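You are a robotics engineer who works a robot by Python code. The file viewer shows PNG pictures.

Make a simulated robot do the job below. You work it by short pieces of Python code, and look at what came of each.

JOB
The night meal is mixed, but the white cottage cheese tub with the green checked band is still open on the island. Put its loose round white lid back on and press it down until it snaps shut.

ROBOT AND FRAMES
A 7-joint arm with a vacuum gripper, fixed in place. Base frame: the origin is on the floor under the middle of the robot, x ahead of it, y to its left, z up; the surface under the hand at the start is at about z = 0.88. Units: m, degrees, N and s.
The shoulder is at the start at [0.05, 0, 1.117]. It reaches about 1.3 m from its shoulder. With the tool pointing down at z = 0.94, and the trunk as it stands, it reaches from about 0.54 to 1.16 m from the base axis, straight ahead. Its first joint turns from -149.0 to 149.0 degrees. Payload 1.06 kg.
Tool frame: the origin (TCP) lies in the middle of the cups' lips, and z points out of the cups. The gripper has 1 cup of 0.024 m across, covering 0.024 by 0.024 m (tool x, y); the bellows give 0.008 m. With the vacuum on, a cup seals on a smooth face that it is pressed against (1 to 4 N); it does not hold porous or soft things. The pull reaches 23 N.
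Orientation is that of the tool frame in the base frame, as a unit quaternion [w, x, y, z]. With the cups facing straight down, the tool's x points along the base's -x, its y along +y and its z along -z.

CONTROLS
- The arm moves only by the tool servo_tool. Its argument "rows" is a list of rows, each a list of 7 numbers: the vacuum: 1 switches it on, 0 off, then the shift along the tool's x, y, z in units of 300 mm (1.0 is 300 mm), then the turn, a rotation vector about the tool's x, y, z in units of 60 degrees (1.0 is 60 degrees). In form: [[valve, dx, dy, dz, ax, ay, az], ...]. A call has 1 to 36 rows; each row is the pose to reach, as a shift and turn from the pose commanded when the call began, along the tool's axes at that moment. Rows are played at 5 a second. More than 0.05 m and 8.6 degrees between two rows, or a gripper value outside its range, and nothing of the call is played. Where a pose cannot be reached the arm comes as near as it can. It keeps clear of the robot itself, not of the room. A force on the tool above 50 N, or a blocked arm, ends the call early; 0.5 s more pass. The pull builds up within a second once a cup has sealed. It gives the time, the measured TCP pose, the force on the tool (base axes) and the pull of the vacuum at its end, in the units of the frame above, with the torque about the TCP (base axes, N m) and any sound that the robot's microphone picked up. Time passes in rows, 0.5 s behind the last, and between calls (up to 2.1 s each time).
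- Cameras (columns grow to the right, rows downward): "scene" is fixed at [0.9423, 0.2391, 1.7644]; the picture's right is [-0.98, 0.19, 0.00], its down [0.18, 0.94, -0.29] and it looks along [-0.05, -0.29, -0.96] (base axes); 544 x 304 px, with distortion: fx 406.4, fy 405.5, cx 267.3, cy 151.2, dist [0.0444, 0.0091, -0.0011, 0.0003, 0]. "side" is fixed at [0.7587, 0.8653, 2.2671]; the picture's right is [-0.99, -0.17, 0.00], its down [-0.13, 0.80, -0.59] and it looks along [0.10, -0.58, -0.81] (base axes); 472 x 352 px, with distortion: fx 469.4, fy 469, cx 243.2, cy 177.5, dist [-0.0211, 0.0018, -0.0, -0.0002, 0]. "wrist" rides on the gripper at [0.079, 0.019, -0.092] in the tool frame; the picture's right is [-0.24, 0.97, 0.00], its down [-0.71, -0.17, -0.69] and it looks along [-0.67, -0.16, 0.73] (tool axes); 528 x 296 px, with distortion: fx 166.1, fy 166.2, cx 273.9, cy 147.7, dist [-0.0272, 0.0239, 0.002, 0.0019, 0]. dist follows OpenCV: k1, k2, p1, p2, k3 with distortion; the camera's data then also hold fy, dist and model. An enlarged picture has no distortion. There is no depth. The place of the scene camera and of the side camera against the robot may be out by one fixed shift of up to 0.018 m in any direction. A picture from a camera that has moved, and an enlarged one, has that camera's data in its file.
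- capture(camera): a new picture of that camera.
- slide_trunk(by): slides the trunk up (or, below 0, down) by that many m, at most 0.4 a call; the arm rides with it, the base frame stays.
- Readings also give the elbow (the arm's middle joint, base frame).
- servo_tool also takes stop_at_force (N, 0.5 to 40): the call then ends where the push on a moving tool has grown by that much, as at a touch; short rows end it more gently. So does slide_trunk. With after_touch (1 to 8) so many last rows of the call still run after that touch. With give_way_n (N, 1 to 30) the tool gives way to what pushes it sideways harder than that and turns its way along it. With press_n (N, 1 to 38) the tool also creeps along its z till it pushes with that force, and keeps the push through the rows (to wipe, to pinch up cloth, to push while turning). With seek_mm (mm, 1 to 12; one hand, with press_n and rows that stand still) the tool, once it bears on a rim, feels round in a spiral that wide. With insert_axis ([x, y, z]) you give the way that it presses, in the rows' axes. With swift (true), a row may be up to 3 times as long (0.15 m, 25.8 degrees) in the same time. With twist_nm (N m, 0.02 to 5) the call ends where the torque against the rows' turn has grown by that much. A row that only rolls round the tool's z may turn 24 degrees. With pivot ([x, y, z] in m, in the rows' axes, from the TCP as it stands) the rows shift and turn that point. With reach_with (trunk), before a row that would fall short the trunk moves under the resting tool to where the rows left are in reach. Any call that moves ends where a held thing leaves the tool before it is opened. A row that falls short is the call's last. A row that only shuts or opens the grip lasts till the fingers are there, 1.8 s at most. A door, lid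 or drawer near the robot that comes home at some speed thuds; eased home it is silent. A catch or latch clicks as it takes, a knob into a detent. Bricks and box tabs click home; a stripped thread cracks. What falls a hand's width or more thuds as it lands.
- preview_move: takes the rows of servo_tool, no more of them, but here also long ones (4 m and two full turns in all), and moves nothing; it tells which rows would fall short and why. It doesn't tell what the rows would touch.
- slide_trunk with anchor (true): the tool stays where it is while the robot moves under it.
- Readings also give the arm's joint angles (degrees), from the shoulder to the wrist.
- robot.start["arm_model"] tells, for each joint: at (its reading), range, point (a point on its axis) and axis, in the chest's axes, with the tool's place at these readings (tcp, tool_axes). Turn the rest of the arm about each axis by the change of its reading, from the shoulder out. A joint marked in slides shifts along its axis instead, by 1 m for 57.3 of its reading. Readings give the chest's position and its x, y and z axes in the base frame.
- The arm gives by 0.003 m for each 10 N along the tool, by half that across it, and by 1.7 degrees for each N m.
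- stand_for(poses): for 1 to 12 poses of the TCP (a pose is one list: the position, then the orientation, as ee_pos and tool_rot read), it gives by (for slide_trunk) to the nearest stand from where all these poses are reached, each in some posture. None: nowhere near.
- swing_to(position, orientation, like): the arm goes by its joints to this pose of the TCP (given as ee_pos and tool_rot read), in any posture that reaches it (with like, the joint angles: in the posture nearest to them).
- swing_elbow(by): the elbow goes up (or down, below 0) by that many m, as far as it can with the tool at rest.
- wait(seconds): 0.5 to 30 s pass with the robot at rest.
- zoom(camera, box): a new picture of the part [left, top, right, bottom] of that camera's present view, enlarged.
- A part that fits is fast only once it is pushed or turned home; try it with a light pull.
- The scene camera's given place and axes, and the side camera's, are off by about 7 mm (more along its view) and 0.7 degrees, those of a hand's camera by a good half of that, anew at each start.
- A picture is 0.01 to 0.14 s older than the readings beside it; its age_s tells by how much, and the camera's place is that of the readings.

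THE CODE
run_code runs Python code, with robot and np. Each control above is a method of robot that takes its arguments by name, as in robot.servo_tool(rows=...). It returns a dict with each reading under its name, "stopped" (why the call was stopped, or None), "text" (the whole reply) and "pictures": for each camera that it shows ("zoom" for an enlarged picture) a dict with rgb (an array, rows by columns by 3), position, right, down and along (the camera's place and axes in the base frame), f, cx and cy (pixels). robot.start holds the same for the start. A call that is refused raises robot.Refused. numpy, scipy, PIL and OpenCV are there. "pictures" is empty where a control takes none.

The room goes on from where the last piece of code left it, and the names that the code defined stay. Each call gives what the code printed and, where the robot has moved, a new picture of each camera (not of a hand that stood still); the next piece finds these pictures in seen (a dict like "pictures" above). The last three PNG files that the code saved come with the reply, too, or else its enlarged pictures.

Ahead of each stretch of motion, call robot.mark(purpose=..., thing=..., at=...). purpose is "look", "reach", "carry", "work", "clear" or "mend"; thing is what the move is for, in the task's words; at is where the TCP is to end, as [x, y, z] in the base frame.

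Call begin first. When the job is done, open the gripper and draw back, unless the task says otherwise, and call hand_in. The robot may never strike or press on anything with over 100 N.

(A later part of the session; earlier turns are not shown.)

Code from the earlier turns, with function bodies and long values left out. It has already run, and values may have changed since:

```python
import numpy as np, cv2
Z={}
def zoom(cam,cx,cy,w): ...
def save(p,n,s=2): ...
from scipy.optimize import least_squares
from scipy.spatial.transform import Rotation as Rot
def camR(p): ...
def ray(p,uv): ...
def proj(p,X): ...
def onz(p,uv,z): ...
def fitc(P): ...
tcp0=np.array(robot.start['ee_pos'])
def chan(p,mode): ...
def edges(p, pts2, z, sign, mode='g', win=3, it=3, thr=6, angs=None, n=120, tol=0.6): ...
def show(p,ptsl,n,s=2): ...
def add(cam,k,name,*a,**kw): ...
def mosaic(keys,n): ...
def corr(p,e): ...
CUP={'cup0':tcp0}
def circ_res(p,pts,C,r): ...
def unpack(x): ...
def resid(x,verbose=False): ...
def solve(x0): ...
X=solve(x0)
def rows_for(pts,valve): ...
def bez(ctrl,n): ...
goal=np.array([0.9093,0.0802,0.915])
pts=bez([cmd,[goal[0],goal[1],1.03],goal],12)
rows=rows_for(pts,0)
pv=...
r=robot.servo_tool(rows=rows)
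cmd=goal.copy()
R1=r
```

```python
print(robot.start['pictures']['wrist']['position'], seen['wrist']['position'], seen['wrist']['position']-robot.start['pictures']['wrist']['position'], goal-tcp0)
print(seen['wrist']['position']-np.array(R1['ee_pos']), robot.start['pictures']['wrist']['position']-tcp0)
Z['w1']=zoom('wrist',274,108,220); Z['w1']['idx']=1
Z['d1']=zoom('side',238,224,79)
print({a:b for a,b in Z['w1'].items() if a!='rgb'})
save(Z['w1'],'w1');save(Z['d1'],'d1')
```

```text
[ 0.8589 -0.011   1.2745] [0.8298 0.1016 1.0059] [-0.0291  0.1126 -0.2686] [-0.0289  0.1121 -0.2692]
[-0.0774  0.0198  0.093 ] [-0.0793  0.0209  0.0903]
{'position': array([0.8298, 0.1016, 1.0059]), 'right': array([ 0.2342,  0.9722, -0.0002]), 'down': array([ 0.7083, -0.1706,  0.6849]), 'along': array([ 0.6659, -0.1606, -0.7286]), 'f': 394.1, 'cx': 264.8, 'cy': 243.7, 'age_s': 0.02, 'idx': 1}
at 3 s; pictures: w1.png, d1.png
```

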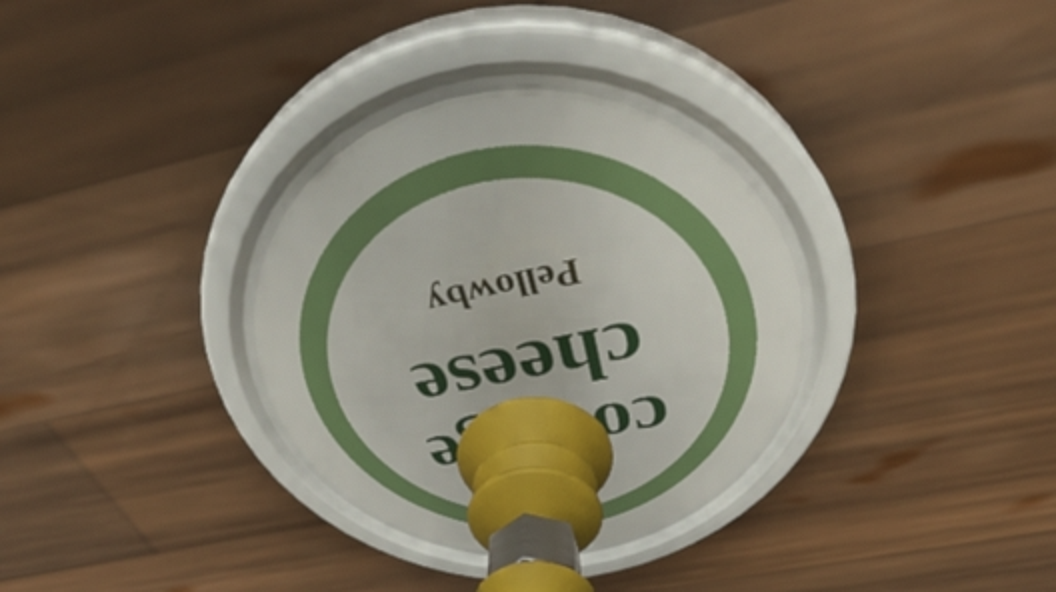

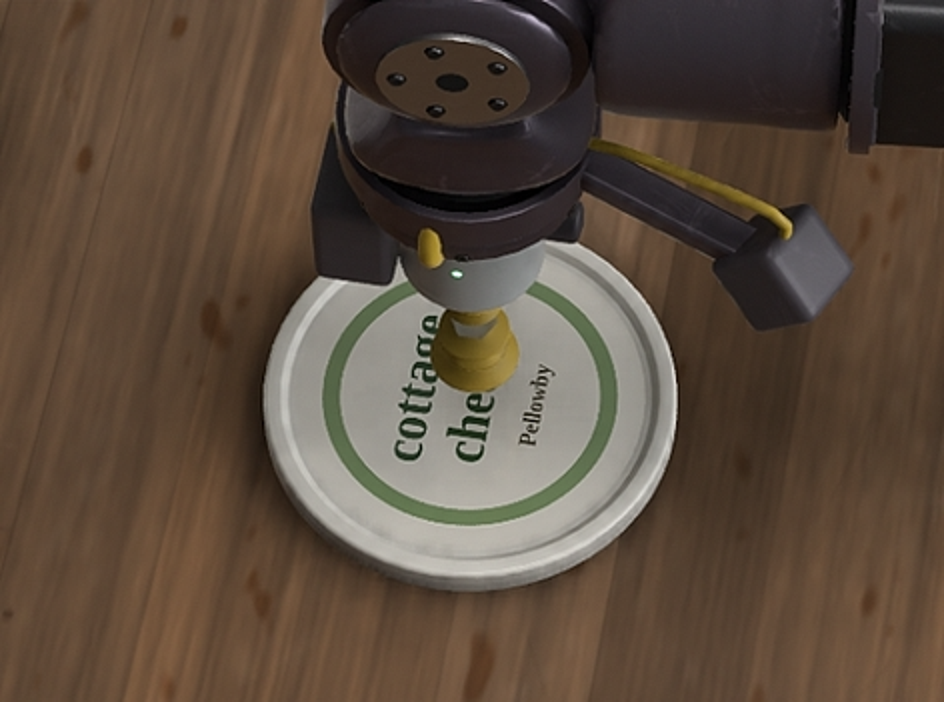

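```python
OFF=np.array([0.079,-0.019,-0.092])
CUP['cup0']=Z['w_tub']['position']+OFF; CUP['cup1']=Z['w1']['position']+OFF
print(CUP)
add('wrist','w1','go',[(300,335),(528,144),(757,335),(400,495),(660,500)],0.889,1,angs=lambda q:not(450<q[0]<620 and q[1]>400),thr=3)
add('wrist','w1','gi',[(327,340),(528,178),(729,340),(440,497),(630,496)],0.889,-1,angs=lambda q:not(450<q[0]<620 and q[1]>400),thr=3)
add('wrist','w1','cup1',[(457,455),(535,397),(613,455),(480,415)],0.914,-1,mode='y',thr=3,angs=lambda q:q[1]<475)
add('side','d1','cup1',[(432,355),(476,392),(520,355),(445,381)],0.914,-1,mode='y',thr=3,angs=lambda q:q[1]>343)
X=solve(np.r_[X,0,0,0]); mosaic(['w1','d1'],'m1')
```

```text
{'cup0': array([ 0.9379, -0.03  ,  1.1825]), 'cup1': array([0.9088, 0.0826, 0.9139])}
w1 go 102 [0.9094 0.082  0.0402] 0.16
w1 gi 100 [0.9095 0.082  0.0355] 0.11
w1 cup1 70 [0.908  0.0834 0.0119] 0.17
d1 cup1 70 [0.9068 0.0842 0.0124] 0.14
s_tub rim -0.01 0.15
d_tub rim -0.01 0.11
w_tub rim 0.02 0.12
s_lid go 0.01 0.09
s_lid gi -0.08 0.08
d_lid go 0.05 0.08
d_lid gi -0.01 0.09
w_lid go 0.0 0.05
w_lid gi 0.04 0.05
s_cup cup0 0.1 0.21
d_cup cup0 -0.01 0.14
w_tub cup0 0.02 0.26
w1 go -0.04 0.08
w1 gi 0.05 0.06
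w1 cup1 -0.14 0.19
d1 cup1 -0.04 0.16
scene [ 0.0025 -0.0054  0.0072  0.0098 -0.0072  0.0034] +- [0.0017 0.0011 0.002  0.0014 0.0023 0.0036]
side [ 0.0041 -0.001   0.0062 -0.0001 -0.0035  0.0017] +- [0.0049 0.0025 0.0033 0.0016 0.0033 0.003 ]
wrist [ 0.0002  0.0002 -0.0034 -0.0038 -0.0062  0.0036] +- [0.0004 0.0007 0.0008 0.0015 0.0031 0.0029]
rim [1.1117 0.0149 0.9889 0.0553] +- [0.0006 0.0008 0.0012 0.0002]
lid [0.9105 0.0811 0.8875 0.0418 0.0369] +- [0.0004 0.0004 0.0011 0.0001 0.0001]
cup [-0.0001  0.0124] +- [0.001 0.   ]
dc [[ 0.0002 -0.0001 -0.    ]
 [-0.0002  0.0001  0.    ]] +- [[0.0004 0.0004 0.0004]
 [0.0004 0.0004 0.0004]]
at 3 s; pictures: m1.png
```

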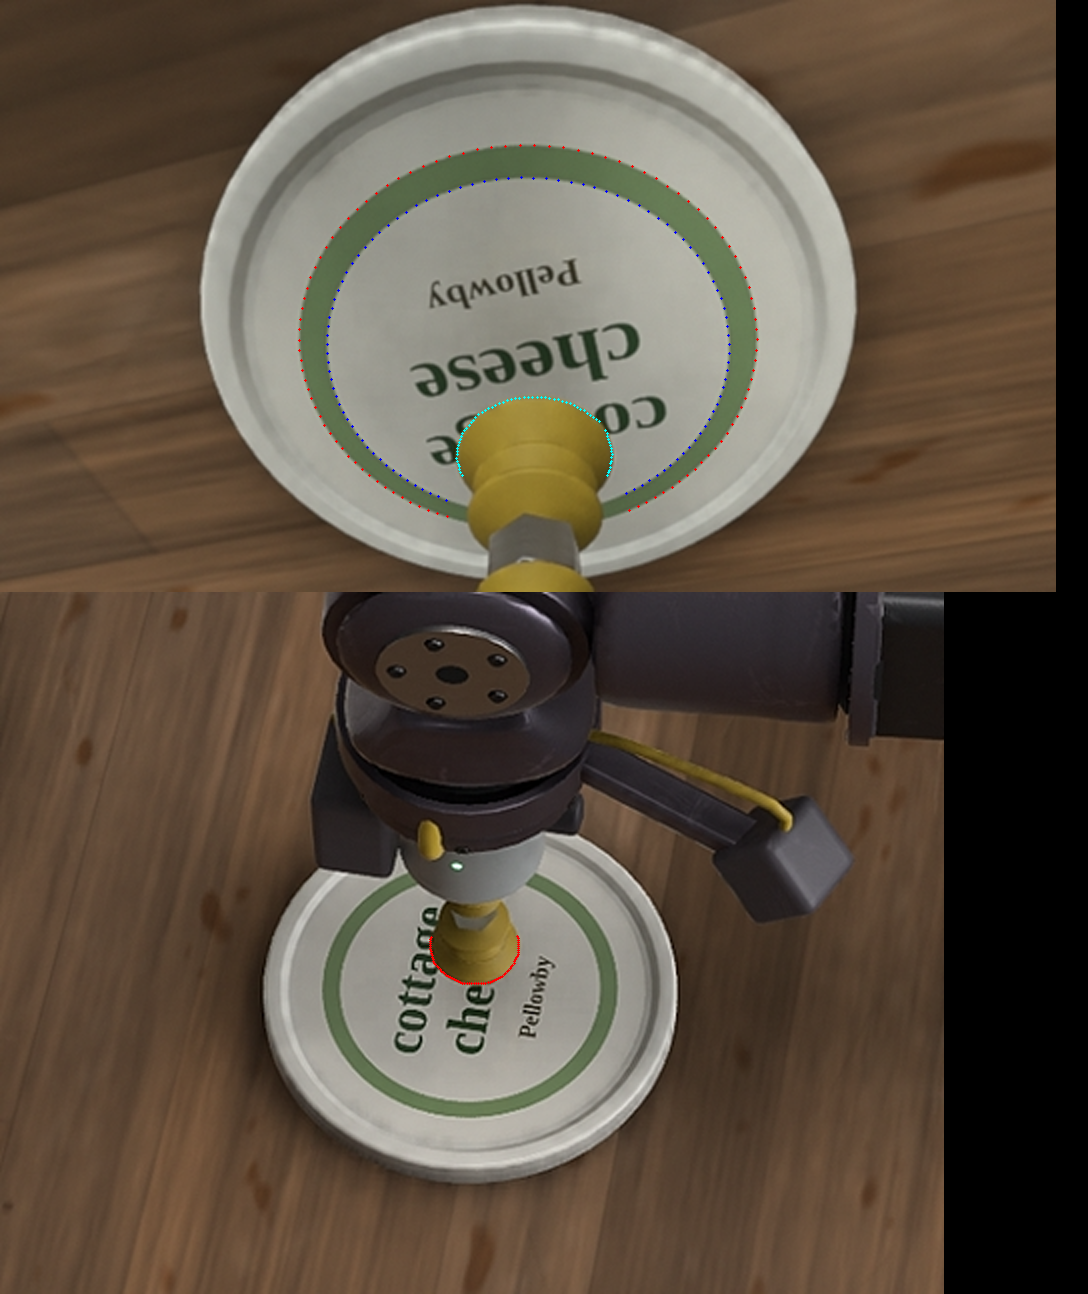

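```python
u=unpack(X); cmd=CUP['cup1']+u['dc'][1]; L=u['lid'][:3].copy()
robot.mark(purpose='reach',thing='round white lid',at=[float(a) for a in L])
pts=[[cmd[0]+(L[0]-cmd[0])*f,cmd[1]+(L[1]-cmd[1])*f,z] for f,z in [(.4,.909),(.8,.904),(1,.899),(1,.8945),(1,.891),(1,.8885),(1,.8865),(1,.885),(1,.8835),(1,.882),(1,.8805),(1,.879)]]
r=robot.servo_tool(rows=rows_for(pts,1),stop_at_force=3); print(r['text']); print(r['stopped'])
print(robot.capture(camera='wrist')['pictures']['wrist']['position']+OFF)
```

```text
t: 4.9
ee_pos: [0.9116, 0.0794, 0.8888]
tool_rot: [0.0, 0.0, 1.0, 0.0]
ft_force: [-1.0, -0.3, 0.9]
moment: [-0.01, -0.03, -0.01]
pull: 22.4
joint angles: [-5.2, 87.7, 9.6, 12.5, 0.0, -87.7, 5.3]
elbow: [0.8126, 0.0681, 1.0873]
joints allow a turn about the tool's z of: [160.0, -170.0]
trunk travel left (down, up): [-0.612, 0.098]
chest position: [0.0002, 0.001, 1.1166]
chest axes: [[1.0, 0.0, 0.0001], [0.0, 1.0, 0.0], [-0.0001, 0.0, 1.0]]
stopped in row 8: the force on the tool changed by as much as was asked; the commanded pose now lies on the row's line, as far along as the tool got
stopped in row 8: the force on the tool changed by as much as was asked; the commanded pose now lies on the row's line, as far along as the tool got
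[0.9123 0.0802 0.8889]
at 5 s; pictures: scene, wrist, side
```

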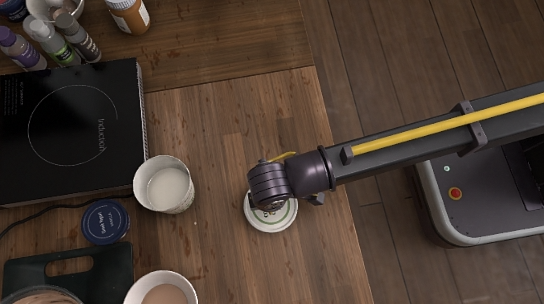

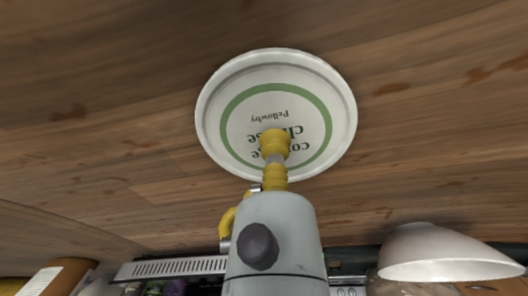

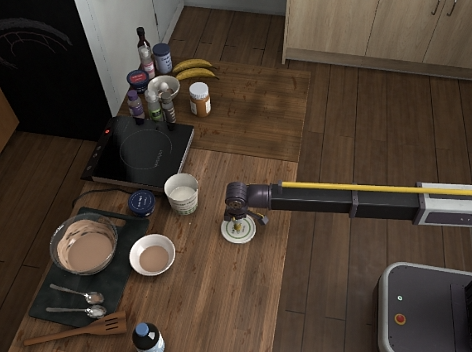

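```python
Z['w2']=zoom('wrist',276,115,250); Z['w2']['idx']=2
Z['d2']=zoom('side',238,224,79)
def lid_in_tool(p,go,gi,verbose=True):
    u=unpack(X); t=p['position']+OFF; q=corr(p,u['wrist'])
    f=lambda a:not(abs(a[0]-528)<90 and a[1]>350)
    e1,_,_=edges(q,go,t[2],1,angs=f,thr=3,win=4); e2,_,_=edges(q,gi,t[2],-1,angs=f,thr=3,win=4)
    def res(x):
        Rm=Rot.from_rotvec([x[3],x[4],0]).as_matrix(); n=Rm[:,2]; C=t+x[:3]; out=[]
        for e,r in [(e1,u['lid'][3]),(e2,u['lid'][4])]:
            d=ray(q,e); P=q['position']+d*(((C-q['position'])@n)/(d@n))[:,None]
            out.append((np.linalg.norm(P-C,axis=1)-r)*1000)
        return np.concatenate(out)
    s=least_squares(res,np.zeros(5),x_scale=.001)
    print('lid-tcp',s.x[:3],'tilt',np.degrees(s.x[3:]),len(e1),len(e2),s.fun.std()); return s.x,[e1,e2]
def ring_guess(p,r):
    u=unpack(X); t=p['position']+OFF; th=np.linspace(0,6,7)
    return proj(corr(p,u['wrist']),t+np.c_[np.cos(th),np.sin(th),0*th]*r)*2+.5
lt,es=lid_in_tool(Z['w2'],ring_guess(Z['w2'],.0418),ring_guess(Z['w2'],.0369))
show(Z['w2'],es,'w2'); save(Z['d2'],'d2')
```

```text
lid-tcp [-0.0025  0.001  -0.002 ] tilt [-0.0814  0.106 ] 102 100 0.03273566547828662
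at 5 s; pictures: w2.png, d2.png
```

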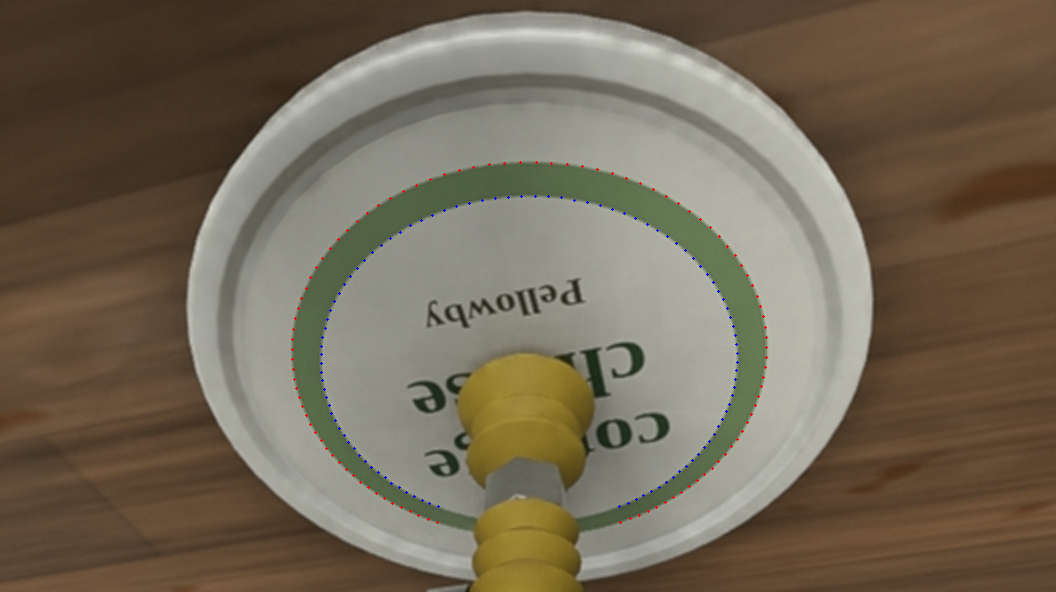

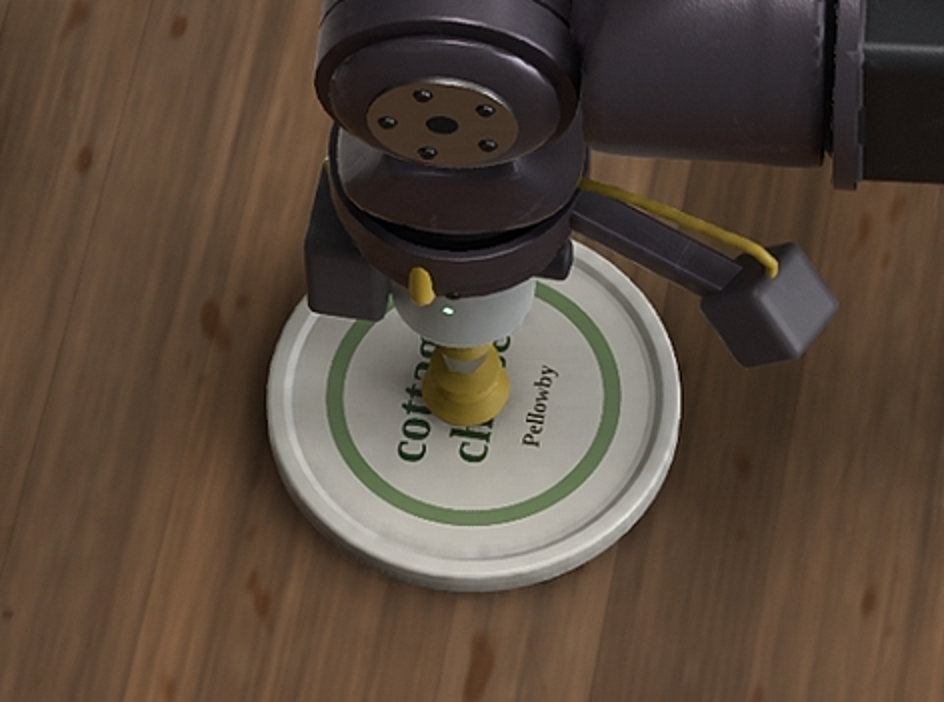

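```python
u=unpack(X); T=u['rim'][:3].copy()
q=corr(Z['d2'],u['side'])
e,c,sd=edges(q,[(327,397),(474,526),(621,397),(380,505),(570,500)],.8875,1,angs=lambda a:a[1]>325); print('lid now',c,sd)
e2,c2,sd=edges(q,[(422,390),(466,427),(510,390),(435,416)],.8885,-1,mode='y',thr=3,angs=lambda a:a[1]>380); print('cup now',c2,sd)
cmd=np.array([c[0]-lt[0],c[1]-lt[1],0.8885]); print(cmd)
cmd[:2]=(cmd[:2]+L[:2])/2
goal=np.array([T[0]-lt[0],T[1]-lt[1],1.010])
ctrl=[cmd,cmd+[0,0,0.13],cmd+[0.03,-0.01,0.19],[goal[0]-0.01,goal[1]+0.003,1.065],goal]
pts=bez(ctrl,16)
for p in pts: print(p,'gap xy',round(np.linalg.norm(p[:2]-T[:2])-0.114,3),'gap z',round(p[2]-0.010-T[2],3))
rows=rows_for(pts,1)
robot.mark(purpose='carry',thing='round white lid',at=[float(goal[0]),float(goal[1]),0.992])
r=robot.servo_tool(rows=rows); cmd=goal.copy(); print(r['text'],goal)
```

```text
lid now [0.9096 0.0811 0.0418] 0.07833260395036534
cup now [0.912  0.0796 0.0124] 0.12451847704618894
[0.9121 0.0801 0.8885]
[0.9113 0.0806 0.8923] gap xy 0.097 gap z -0.107
[0.9115 0.0805 0.9031] gap xy 0.097 gap z -0.096
[0.9122 0.0803 0.9199] gap xy 0.096 gap z -0.079
[0.9141 0.0796 0.9416] gap xy 0.094 gap z -0.057
[0.9188 0.0781 0.9669] gap xy 0.089 gap z -0.032
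[0.9283 0.075  0.9938] gap xy 0.079 gap z -0.005
[0.945  0.0694 1.0188] gap xy 0.061 gap z 0.02
[0.9692 0.0614 1.0376] gap xy 0.036 gap z 0.039
[0.9976 0.0521 1.0481] gap xy 0.006 gap z 0.049
[1.0266 0.0425 1.0515] gap xy -0.024 gap z 0.053
[1.0538 0.0336 1.0495] gap xy -0.053 gap z 0.051
[1.0775 0.0258 1.0433] gap xy -0.078 gap z 0.044
[1.0962 0.0197 1.034 ] gap xy -0.098 gap z 0.035
[1.1082 0.0158 1.023 ] gap xy -0.11 gap z 0.024
[1.1133 0.0141 1.0137] gap xy -0.112 gap z 0.015
[1.1142 0.0139 1.01  ] gap xy -0.111 gap z 0.011
t: 8.5
ee_pos: [1.1143, 0.0145, 1.0121]
tool_rot: [0.0, 0.0, 1.0, 0.0]
ft_force: [-0.5, -0.9, -1.0]
moment: [-0.01, 0.01, 0.02]
pull: 23.0
joint angles: [-0.7, 94.7, 15.5, 18.2, 0.0, -94.7, 0.8]
elbow: [1.0146, 0.0113, 1.196]
joints allow a turn about the tool's z of: [170.0, -170.0]
trunk travel left (down, up): [-0.612, 0.098]
chest position: [0.0003, 0.001, 1.1166]
chest axes: [[1.0, 0.0, 0.0], [0.0, 1.0, -0.0001], [0.0, 0.0001, 1.0]] [1.1142 0.0139 1.01  ]
at 9 s; pictures: scene, wrist, side
```

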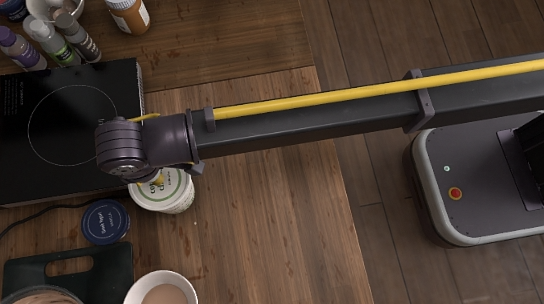

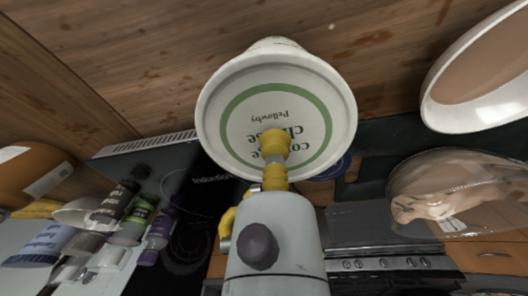

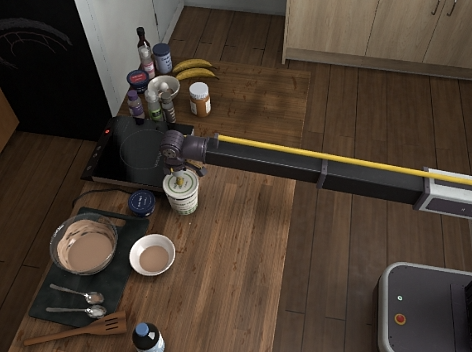

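```python
Z['s3']=zoom('scene',164,184,120); Z['d3']=zoom('side',182,190,79); Z['w3']=zoom('wrist',276,105,260)
lt3,es=lid_in_tool(Z['w3'],ring_guess(Z['w3'],.0418),ring_guess(Z['w3'],.0369))
print(Z['w3']['position']+OFF)
def circ(C,r,n=72):
    th=np.linspace(0,2*np.pi,n,endpoint=False); return np.array(C)+np.c_[np.cos(th),np.sin(th),0*th]*r
for k,c in [('s3','scene'),('d3','side')]:
    q=corr(Z[k],u[c]); show(q,[proj(q,circ(T,u['rim'][3])),proj(q,circ([T[0],T[1],1.009],.0418))],k)
show(Z['w3'],es,'w3');
```

```text
lid-tcp [-0.0025  0.001  -0.0018] tilt [0.0198 0.0449] 100 98 0.03238994648331888
[1.1155 0.0144 1.0101]
at 9 s; pictures: s3.png, d3.png, w3.png
```

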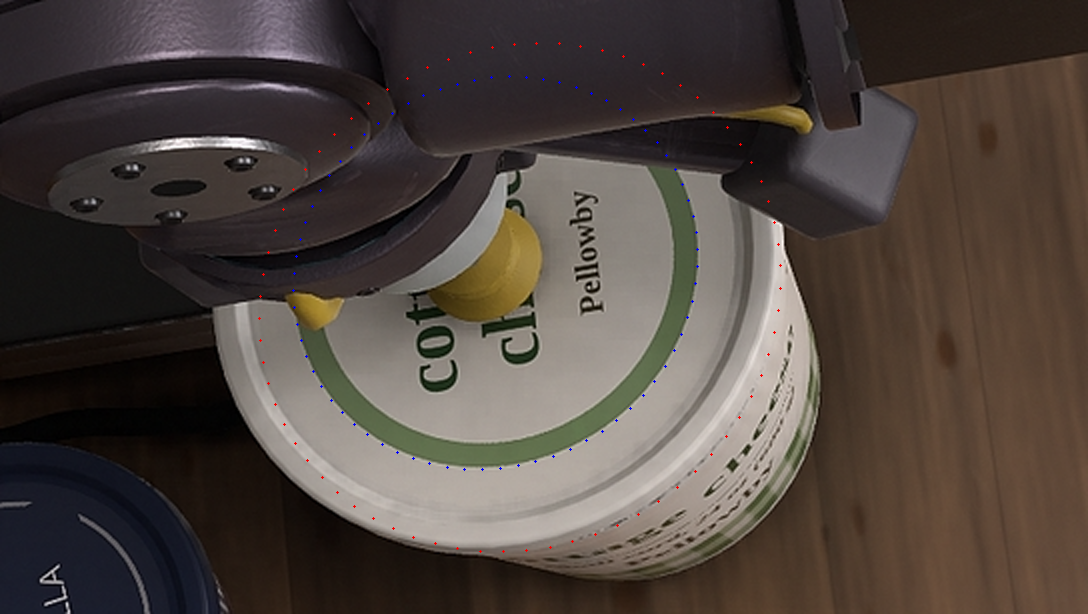

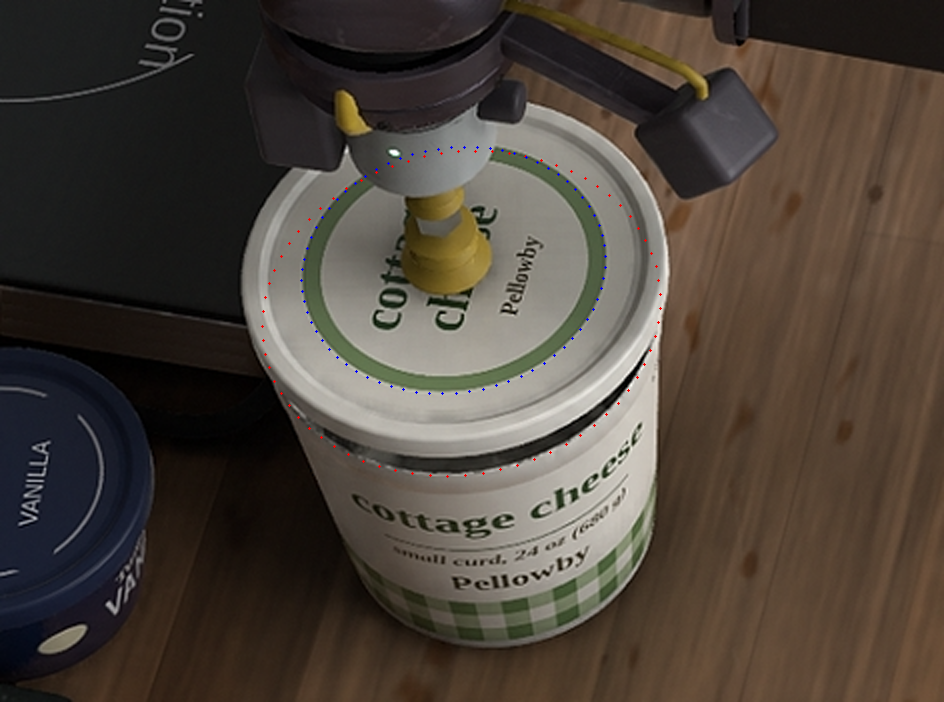

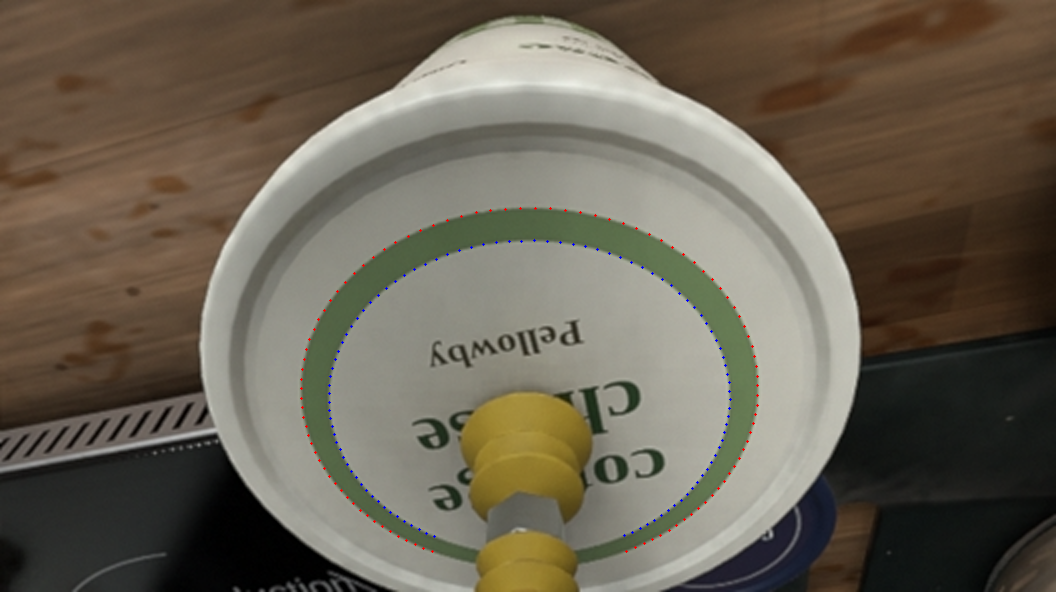

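```python
def tri_lid(ks,kd,C0,fs,fd):
    E=[]
    for k,c,f in [(ks,'scene',fs),(kd,'side',fd)]:
        q=corr(Z[k],u[c])
        for rr,sg in [(u['lid'][3],1),(u['lid'][4],-1)]:
            e,cc,sd=edges(q,proj(q,circ(C0,rr,8))*2+.5,C0[2],sg,angs=f,thr=4); E.append((q,e,rr)); print(k,cc,len(e),round(sd,2))
    def res(x):
        n=Rot.from_rotvec([x[3],x[4],0]).as_matrix()[:,2] if len(x)>3 else np.array([0,0,1.]); C=x[:3]; out=[]
        for q,e,r in E:
            d=ray(q,e); P=q['position']+d*(((C-q['position'])@n)/(d@n))[:,None]
            out.append((np.linalg.norm(P-C,axis=1)-r)*1000)
        return np.concatenate(out)
    s=least_squares(res,np.array(C0),x_scale=.001); print('level',s.x,s.x-T,s.fun.std())
    s2=least_squares(res,np.r_[C0,0,0],x_scale=.001); print('free',s2.x[:3],s2.x[:3]-T,np.degrees(s2.x[3:]),s2.fun.std())
    return s.x
C3=tri_lid('s3','d3',[T[0],T[1],1.009],lambda a:a[1]>340 or (a[0]>600 and a[1]>185),lambda a:a[1]>205 or a[0]>510)
```

```text
s3 [1.1116 0.0144 0.0418] 61 0.07
s3 [1.1116 0.0144 0.0369] 61 0.07
d3 [1.1117 0.0141 0.0418] 94 0.08
d3 [1.1117 0.0141 0.0369] 95 0.09
level [1.1115 0.0146 1.0098] [-0.0002 -0.0003  0.0208] 0.047577759744321206
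free [1.1115 0.0146 1.0098] [-0.0002 -0.0003  0.0208] [0.0088 0.0602] 0.04711264626042257
at 9 s; pictures: none, as the robot has not moved
```

```python
d=T[:2]-C3[:2]
pts=[[cmd[0]+d[0],cmd[1]+d[1],cmd[2]-dz] for dz in [.003,.006,.009,.0115,.0135,.015,.0165,.018,.0195,.021,.0225,.024]]
robot.mark(purpose='carry',thing='round white lid',at=[float(pts[0][0]),float(pts[0][1]),0.994])
r=robot.servo_tool(rows=rows_for(pts,1),stop_at_force=5); print(r['text'])
Z['s4']=zoom('scene',164,184,120); Z['d4']=zoom('side',182,190,79); Z['w4']=zoom('wrist',276,105,260)
t4=Z['w4']['position']+OFF; print(t4)
lt4,es=lid_in_tool(Z['w4'],ring_guess(Z['w4'],.0418),ring_guess(Z['w4'],.0369))
save(Z['s4'],'s4');save(Z['d4'],'d4')
C4=tri_lid('s4','d4',[T[0],T[1],t4[2]-.0005],lambda a:a[1]>370 or (a[0]>620 and a[1]>225),lambda a:a[1]>240 or a[0]>520)
```

```text
t: 11.3
ee_pos: [1.1151, 0.0129, 0.9915]
tool_rot: [0.0, 0.0, 1.0, 0.0]
ft_force: [0.1, 0.4, 1.3]
moment: [-0.03, 0.04, -0.01]
pull: 22.7
joint angles: [-0.7, 93.7, 15.5, 18.2, 0.0, -93.7, 0.7]
elbow: [1.0176, 0.0123, 1.1797]
joints allow a turn about the tool's z of: [170.0, -170.0]
trunk travel left (down, up): [-0.612, 0.098]
chest position: [0.0002, 0.001, 1.1165]
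chest axes: [[1.0, 0.0, 0.0001], [0.0, 1.0, -0.0001], [-0.0001, 0.0001, 1.0]]
stopped in row 11: the force on the tool changed by as much as was asked; the commanded pose now lies on the row's line, as far along as the tool got
[1.1152 0.0142 0.9918]
lid-tcp [-0.0026  0.001  -0.0015] tilt [0.0554 0.0388] 100 98 0.0326796782037554
s4 [1.1117 0.0137 0.0418] 57 0.07
s4 [1.1117 0.0136 0.0369] 57 0.08
d4 [1.1117 0.0134 0.0418] 93 0.1
d4 [1.1117 0.0134 0.0369] 94 0.08
level [1.1115 0.0138 0.9919] [-0.0002 -0.0011  0.003 ] 0.050076253192438074
free [1.1115 0.0138 0.9919] [-0.0002 -0.0011  0.003 ] [ 0.0189 -0.0387] 0.04970580314323662
at 11 s; pictures: scene, wrist, side, s4.png, d4.png
```

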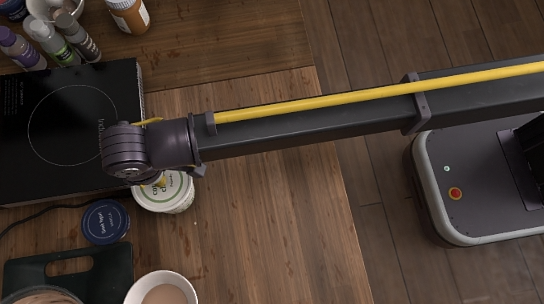

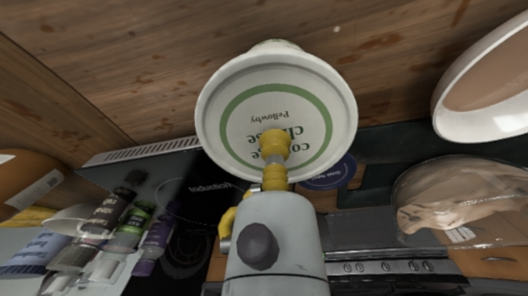

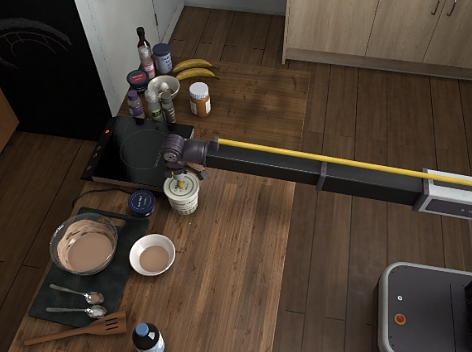

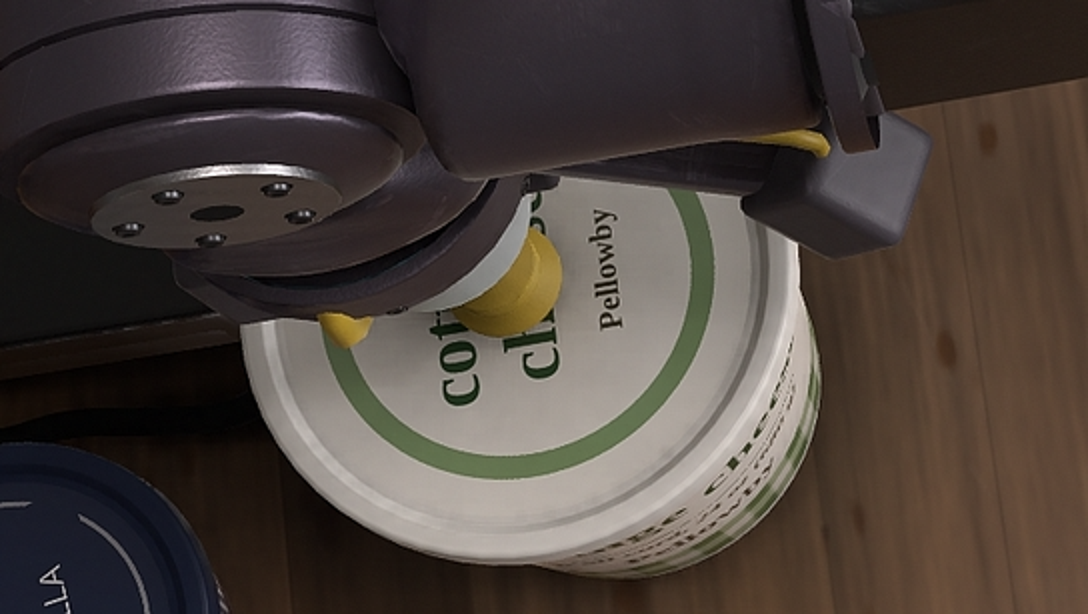

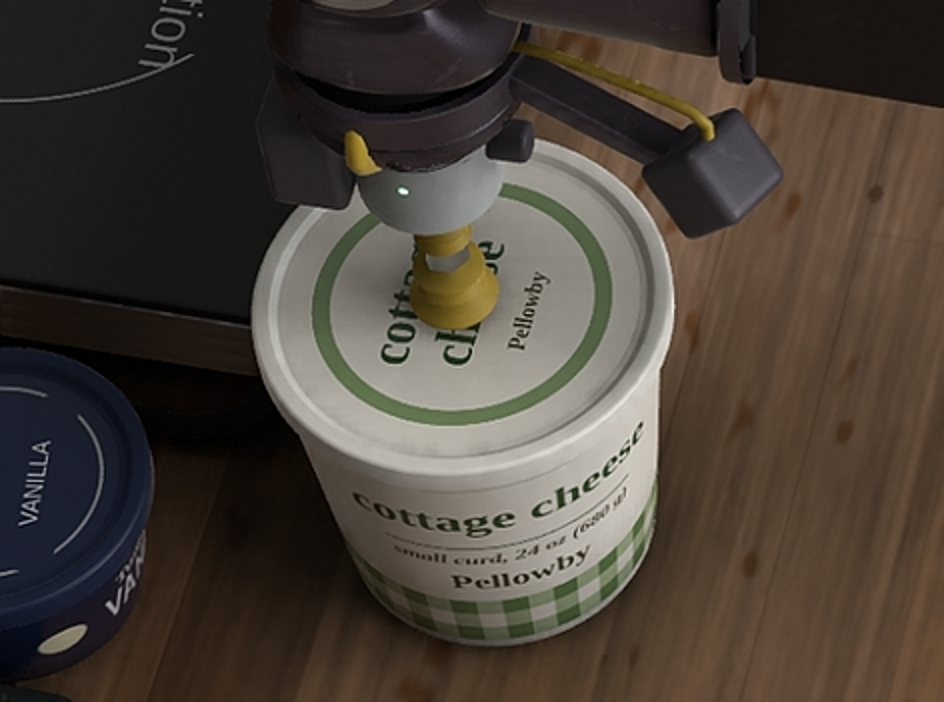

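```python
robot.mark(purpose='work',thing='round white lid on the cottage cheese tub',at=[1.1145,0.014,0.988])
rows=[[1,0,0.0007/.3,0,0,0,0]]*10
r=robot.servo_tool(rows=rows,press_n=25); print(r['text']); print({k:v for k,v in r.items() if k not in('pictures','text')})
Z['s5']=zoom('scene',164,184,120); Z['d5']=zoom('side',182,190,79); Z['w5']=zoom('wrist',276,105,260)
t5=Z['w5']['position']+OFF; print(t5)
save(Z['s5'],'s5');save(Z['d5'],'d5')
lt5,es=lid_in_tool(Z['w5'],ring_guess(Z['w5'],.0418),ring_guess(Z['w5'],.0369))
C5=tri_lid('s5','d5',[T[0],T[1],0.990],lambda a:a[1]>375 or (a[0]>620 and a[1]>230),lambda a:a[1]>245 or a[0]>525)
```

```text
t: 13.6
ee_pos: [1.1149, 0.0137, 0.9827]
tool_rot: [0.002, 0.0, 1.0, 0.0]
ft_force: [2.7, 0.1, 22.8]
mean force: [2.61, 0.08, 18.25]
moment: [0.0, 0.06, 0.01]
pull: 23.3
joint angles: [-0.7, 93.1, 15.5, 18.2, 0.0, -93.0, 0.7]
elbow: [1.0163, 0.0099, 1.1712]
joints allow a turn about the tool's z of: [170.0, -170.0]
trunk travel left (down, up): [-0.612, 0.098]
chest position: [-0.0017, 0.0002, 1.1166]
chest axes: [[1.0, 0.0001, 0.002], [-0.0001, 1.0, 0.0], [-0.002, 0.0, 1.0]]
heard: snap
{'stopped': None, 't': 13.6, 'ee_pos': [1.1149, 0.0137, 0.9827], 'tool_rot': [0.002, 0.0, 1.0, 0.0], 'ft_force': [2.7, 0.1, 22.8], 'mean force': [2.61, 0.08, 18.25], 'moment': [0.0, 0.06, 0.01], 'pull': 23.3, 'joint angles': [-0.7, 93.1, 15.5, 18.2, 0.0, -93.0, 0.7], 'elbow': [1.0163, 0.0099, 1.1712], "joints allow a turn about the tool's z of": [170.0, -170.0], 'trunk travel left (down, up)': [-0.612, 0.098], 'chest position': [-0.0017, 0.0002, 1.1166], 'chest axes': [[1.0, 0.0001, 0.002], [-0.0001, 1.0, 0.0], [-0.002, 0.0, 1.0]], 'heard': 'snap'}
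[1.1142 0.0151 0.9834]
lid-tcp [-0.002   0.001   0.0066] tilt [ 0.0463 -0.1454] 101 99 0.031722538680810694
s5 [1.1117 0.0141 0.0418] 57 0.07
s5 [1.1117 0.014  0.0369] 56 0.07
d5 [1.1117 0.0138 0.0418] 93 0.09
d5 [1.1117 0.0138 0.0369] 92 0.09
level [1.1115 0.0142 0.9906] [-0.0002 -0.0007  0.0017] 0.04716213254370081
free [1.1115 0.0142 0.9906] [-0.0002 -0.0007  0.0017] [ 0.0261 -0.0777] 0.04565272770643192
at 14 s; pictures: scene, wrist, side, s5.png, d5.png
```

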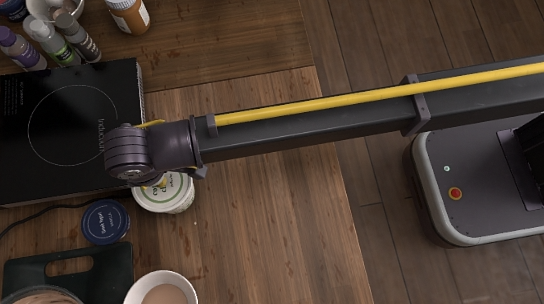

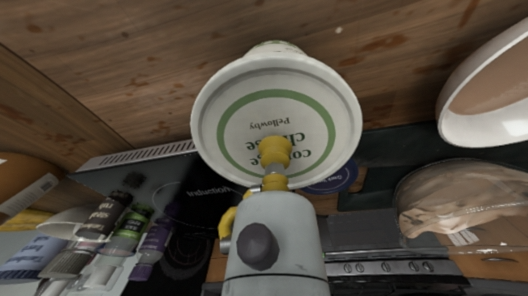

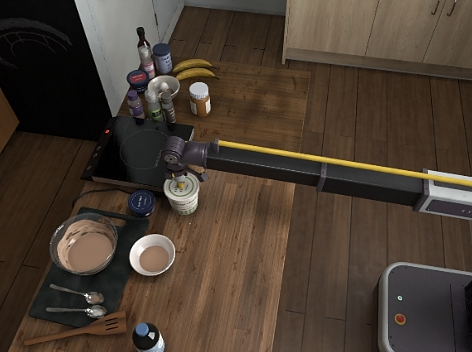

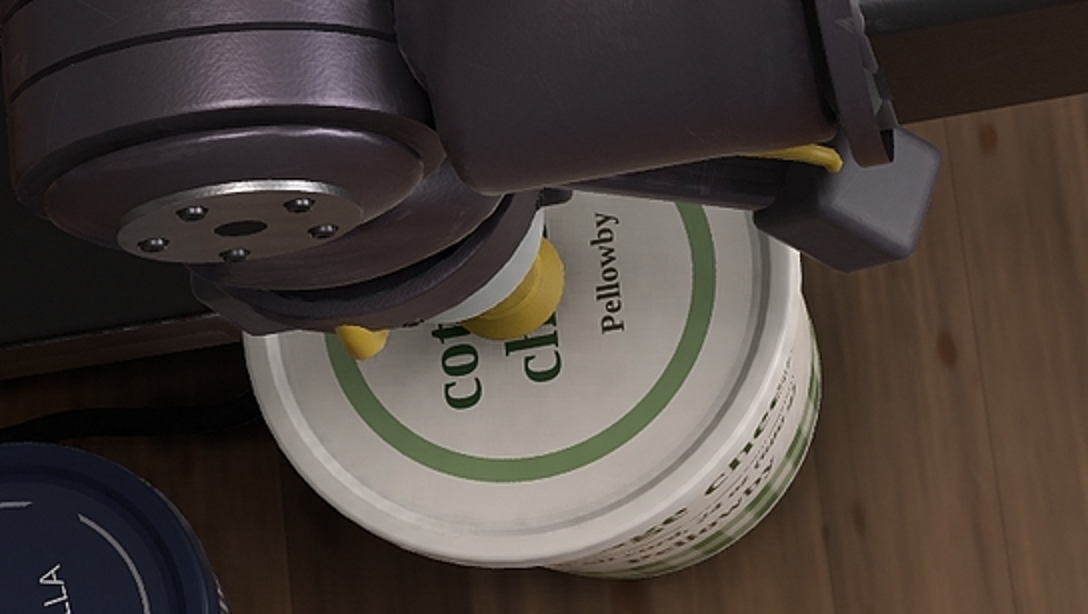

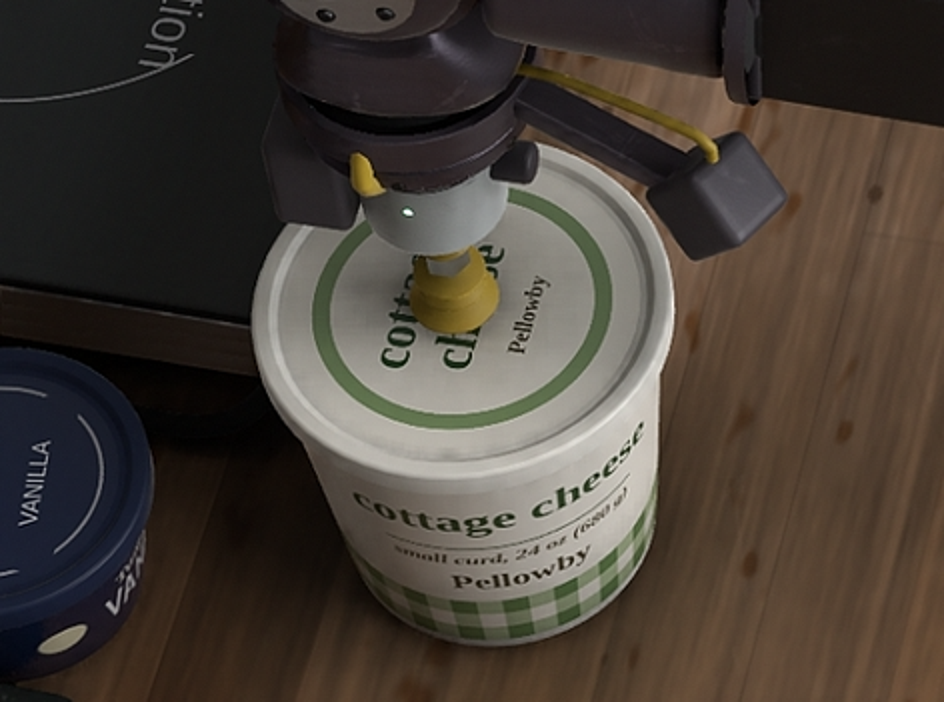

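```python
robot.mark(purpose='work',thing='round white lid (light pull to check the fit)',at=[1.1145,0.0145,0.9925])
rows=[[1,0,0,-dz/.3,0,0,0] for dz in [.004,.009,.013,.0155,.017,.017,.017,.017,.017]]
r=robot.servo_tool(rows=rows); print(r['text'])
Z['s6']=zoom('scene',164,184,120); Z['d6']=zoom('side',182,190,79); Z['w6']=zoom('wrist',276,105,260)
t6=Z['w6']['position']+OFF; print(t6)
save(Z['s6'],'s6');save(Z['d6'],'d6')
lt6,es=lid_in_tool(Z['w6'],ring_guess(Z['w6'],.0418),ring_guess(Z['w6'],.0369))
C6=tri_lid('s6','d6',[T[0],T[1],t6[2]],lambda a:a[1]>375 or (a[0]>620 and a[1]>230),lambda a:a[1]>245 or a[0]>525)
def shift(k1,k2,box):
    a=chan(Z[k1],'g').astype(np.float32); b=chan(Z[k2],'g').astype(np.float32); l,t,rr,bb=[v//2 for v in box]
    M=np.array([[1,0,l],[0,1,t]],np.float32)
    cc,M=cv2.findTransformECC(a[t:bb,l:rr],b,M,cv2.MOTION_TRANSLATION,(3,200,1e-6),None,3); return M[0,2]-l,M[1,2]-t,cc
print('tub print',shift('d5','d6',(400,510,600,610)),'lid print',shift('d5','d6',(495,265,560,360)))
```

```text
t: 15.5
ee_pos: [1.1128, 0.0134, 0.9869]
tool_rot: [0.0, 0.0, 1.0, 0.0]
ft_force: [-1.1, 0.2, -2.6]
mean force: [0.29, 0.01, -3.27]
moment: [0.02, 0.0, -0.02]
pull: 22.9
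joint angles: [-0.7, 93.5, 15.5, 18.1, 0.0, -93.4, 0.8]
elbow: [1.0143, 0.0132, 1.1777]
joints allow a turn about the tool's z of: [170.0, -170.0]
trunk travel left (down, up): [-0.612, 0.098]
chest position: [0.0004, 0.0005, 1.1167]
chest axes: [[1.0, 0.0, -0.0003], [0.0, 1.0, -0.0001], [0.0003, 0.0001, 1.0]]
[1.115  0.0137 0.9872]
lid-tcp [-0.0025  0.0012  0.005 ] tilt [ 0.0981 -0.1734] 102 99 0.03389660247482583
s6 [1.1125 0.0127 0.0421] 56 0.08
s6 [1.1125 0.0128 0.0371] 55 0.07
d6 [1.1129 0.0104 0.042 ] 92 0.13
d6 [1.1129 0.0104 0.037 ] 92 0.1
level [1.1111 0.0145 0.9934] [-0.0006 -0.0003  0.0045] 0.059583156714535984
free [1.1111 0.0145 0.9934] [-0.0006 -0.0004  0.0045] [-0.0353 -0.26  ] 0.04836884234473867
tub print (np.float32(-0.2601776), np.float32(-2.0736084), 0.9968470014818122) lid print (np.float32(0.030700684), np.float32(-2.3537598), 0.9904448799526795)
at 16 s; pictures: scene, wrist, side, s6.png, d6.png
```

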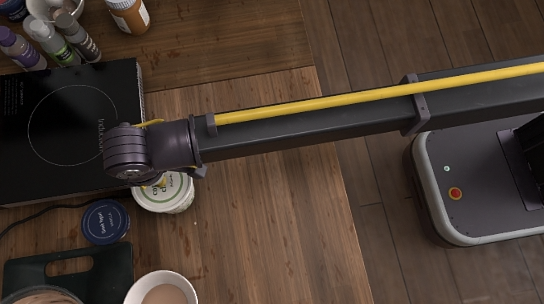

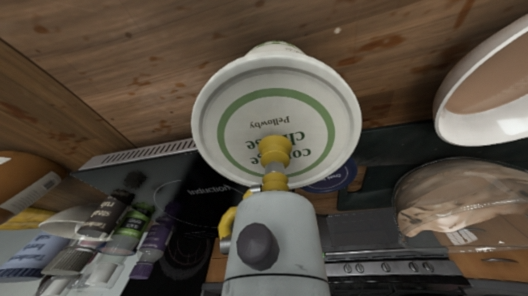

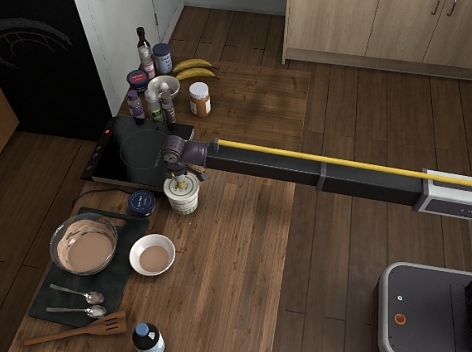

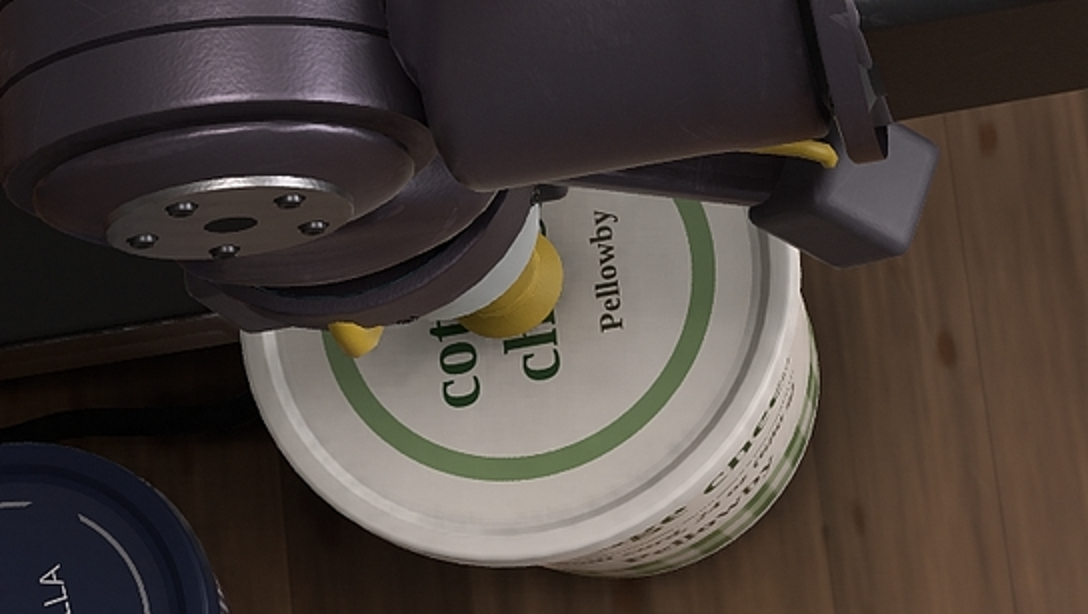

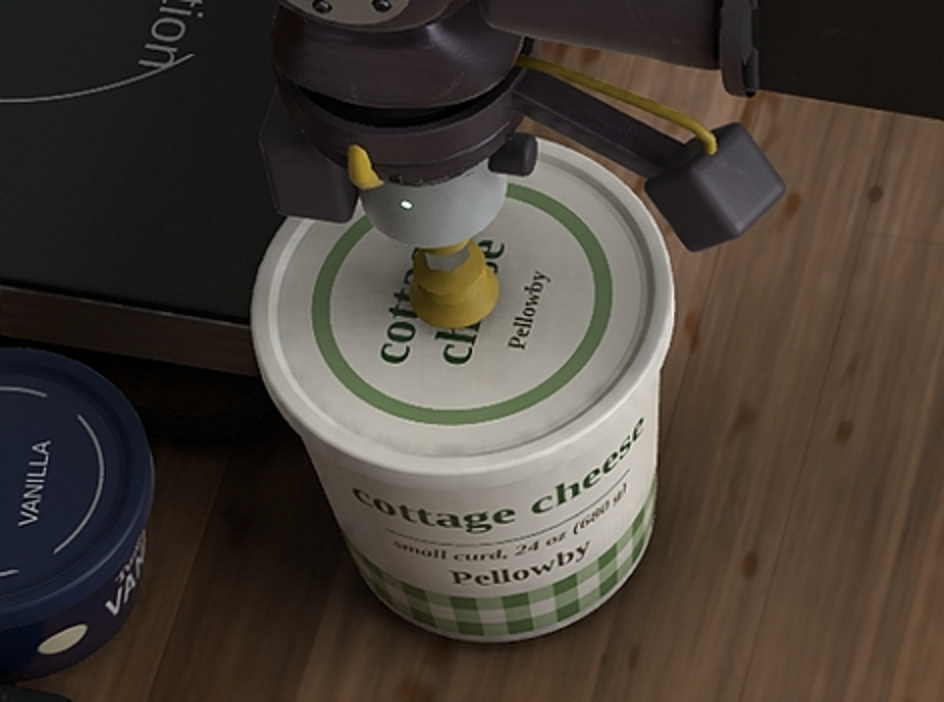

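```python
robot.mark(purpose='carry',thing='closed cottage cheese tub',at=[1.1145,0.0142,0.984])
rows=[[1,0,0,dz/.3,0,0,0] for dz in [.002,.004,.0055,.006,.006,.006]]
r=robot.servo_tool(rows=rows); print(r['text'])
Z['d7']=zoom('side',182,190,79)
print('tub print',shift('d4','d7',(400,510,600,610)),'lid print',shift('d5','d7',(495,265,560,360)))
```

```text
t: 16.8
ee_pos: [1.1152, 0.0147, 0.9858]
tool_rot: [0.0, 0.0, 1.0, 0.0]
ft_force: [0.1, -0.7, 4.6]
mean force: [0.49, 0.0, 5.0]
moment: [0.02, 0.0, 0.0]
pull: 22.7
joint angles: [-0.7, 93.3, 15.5, 18.1, 0.0, -93.3, 0.8]
elbow: [1.0153, 0.0126, 1.1712]
joints allow a turn about the tool's z of: [170.0, -170.0]
trunk travel left (down, up): [-0.612, 0.098]
chest position: [0.0001, 0.0002, 1.1164]
chest axes: [[1.0, 0.0, 0.0005], [0.0, 1.0, 0.0], [-0.0005, 0.0, 1.0]]
tub print (np.float32(0.042236328), np.float32(0.523468), 0.9974254711251507) lid print (np.float32(-0.24072266), np.float32(0.50193787), 0.9834389696252345)
at 17 s; pictures: scene, wrist, side, 052_zoom.png
```

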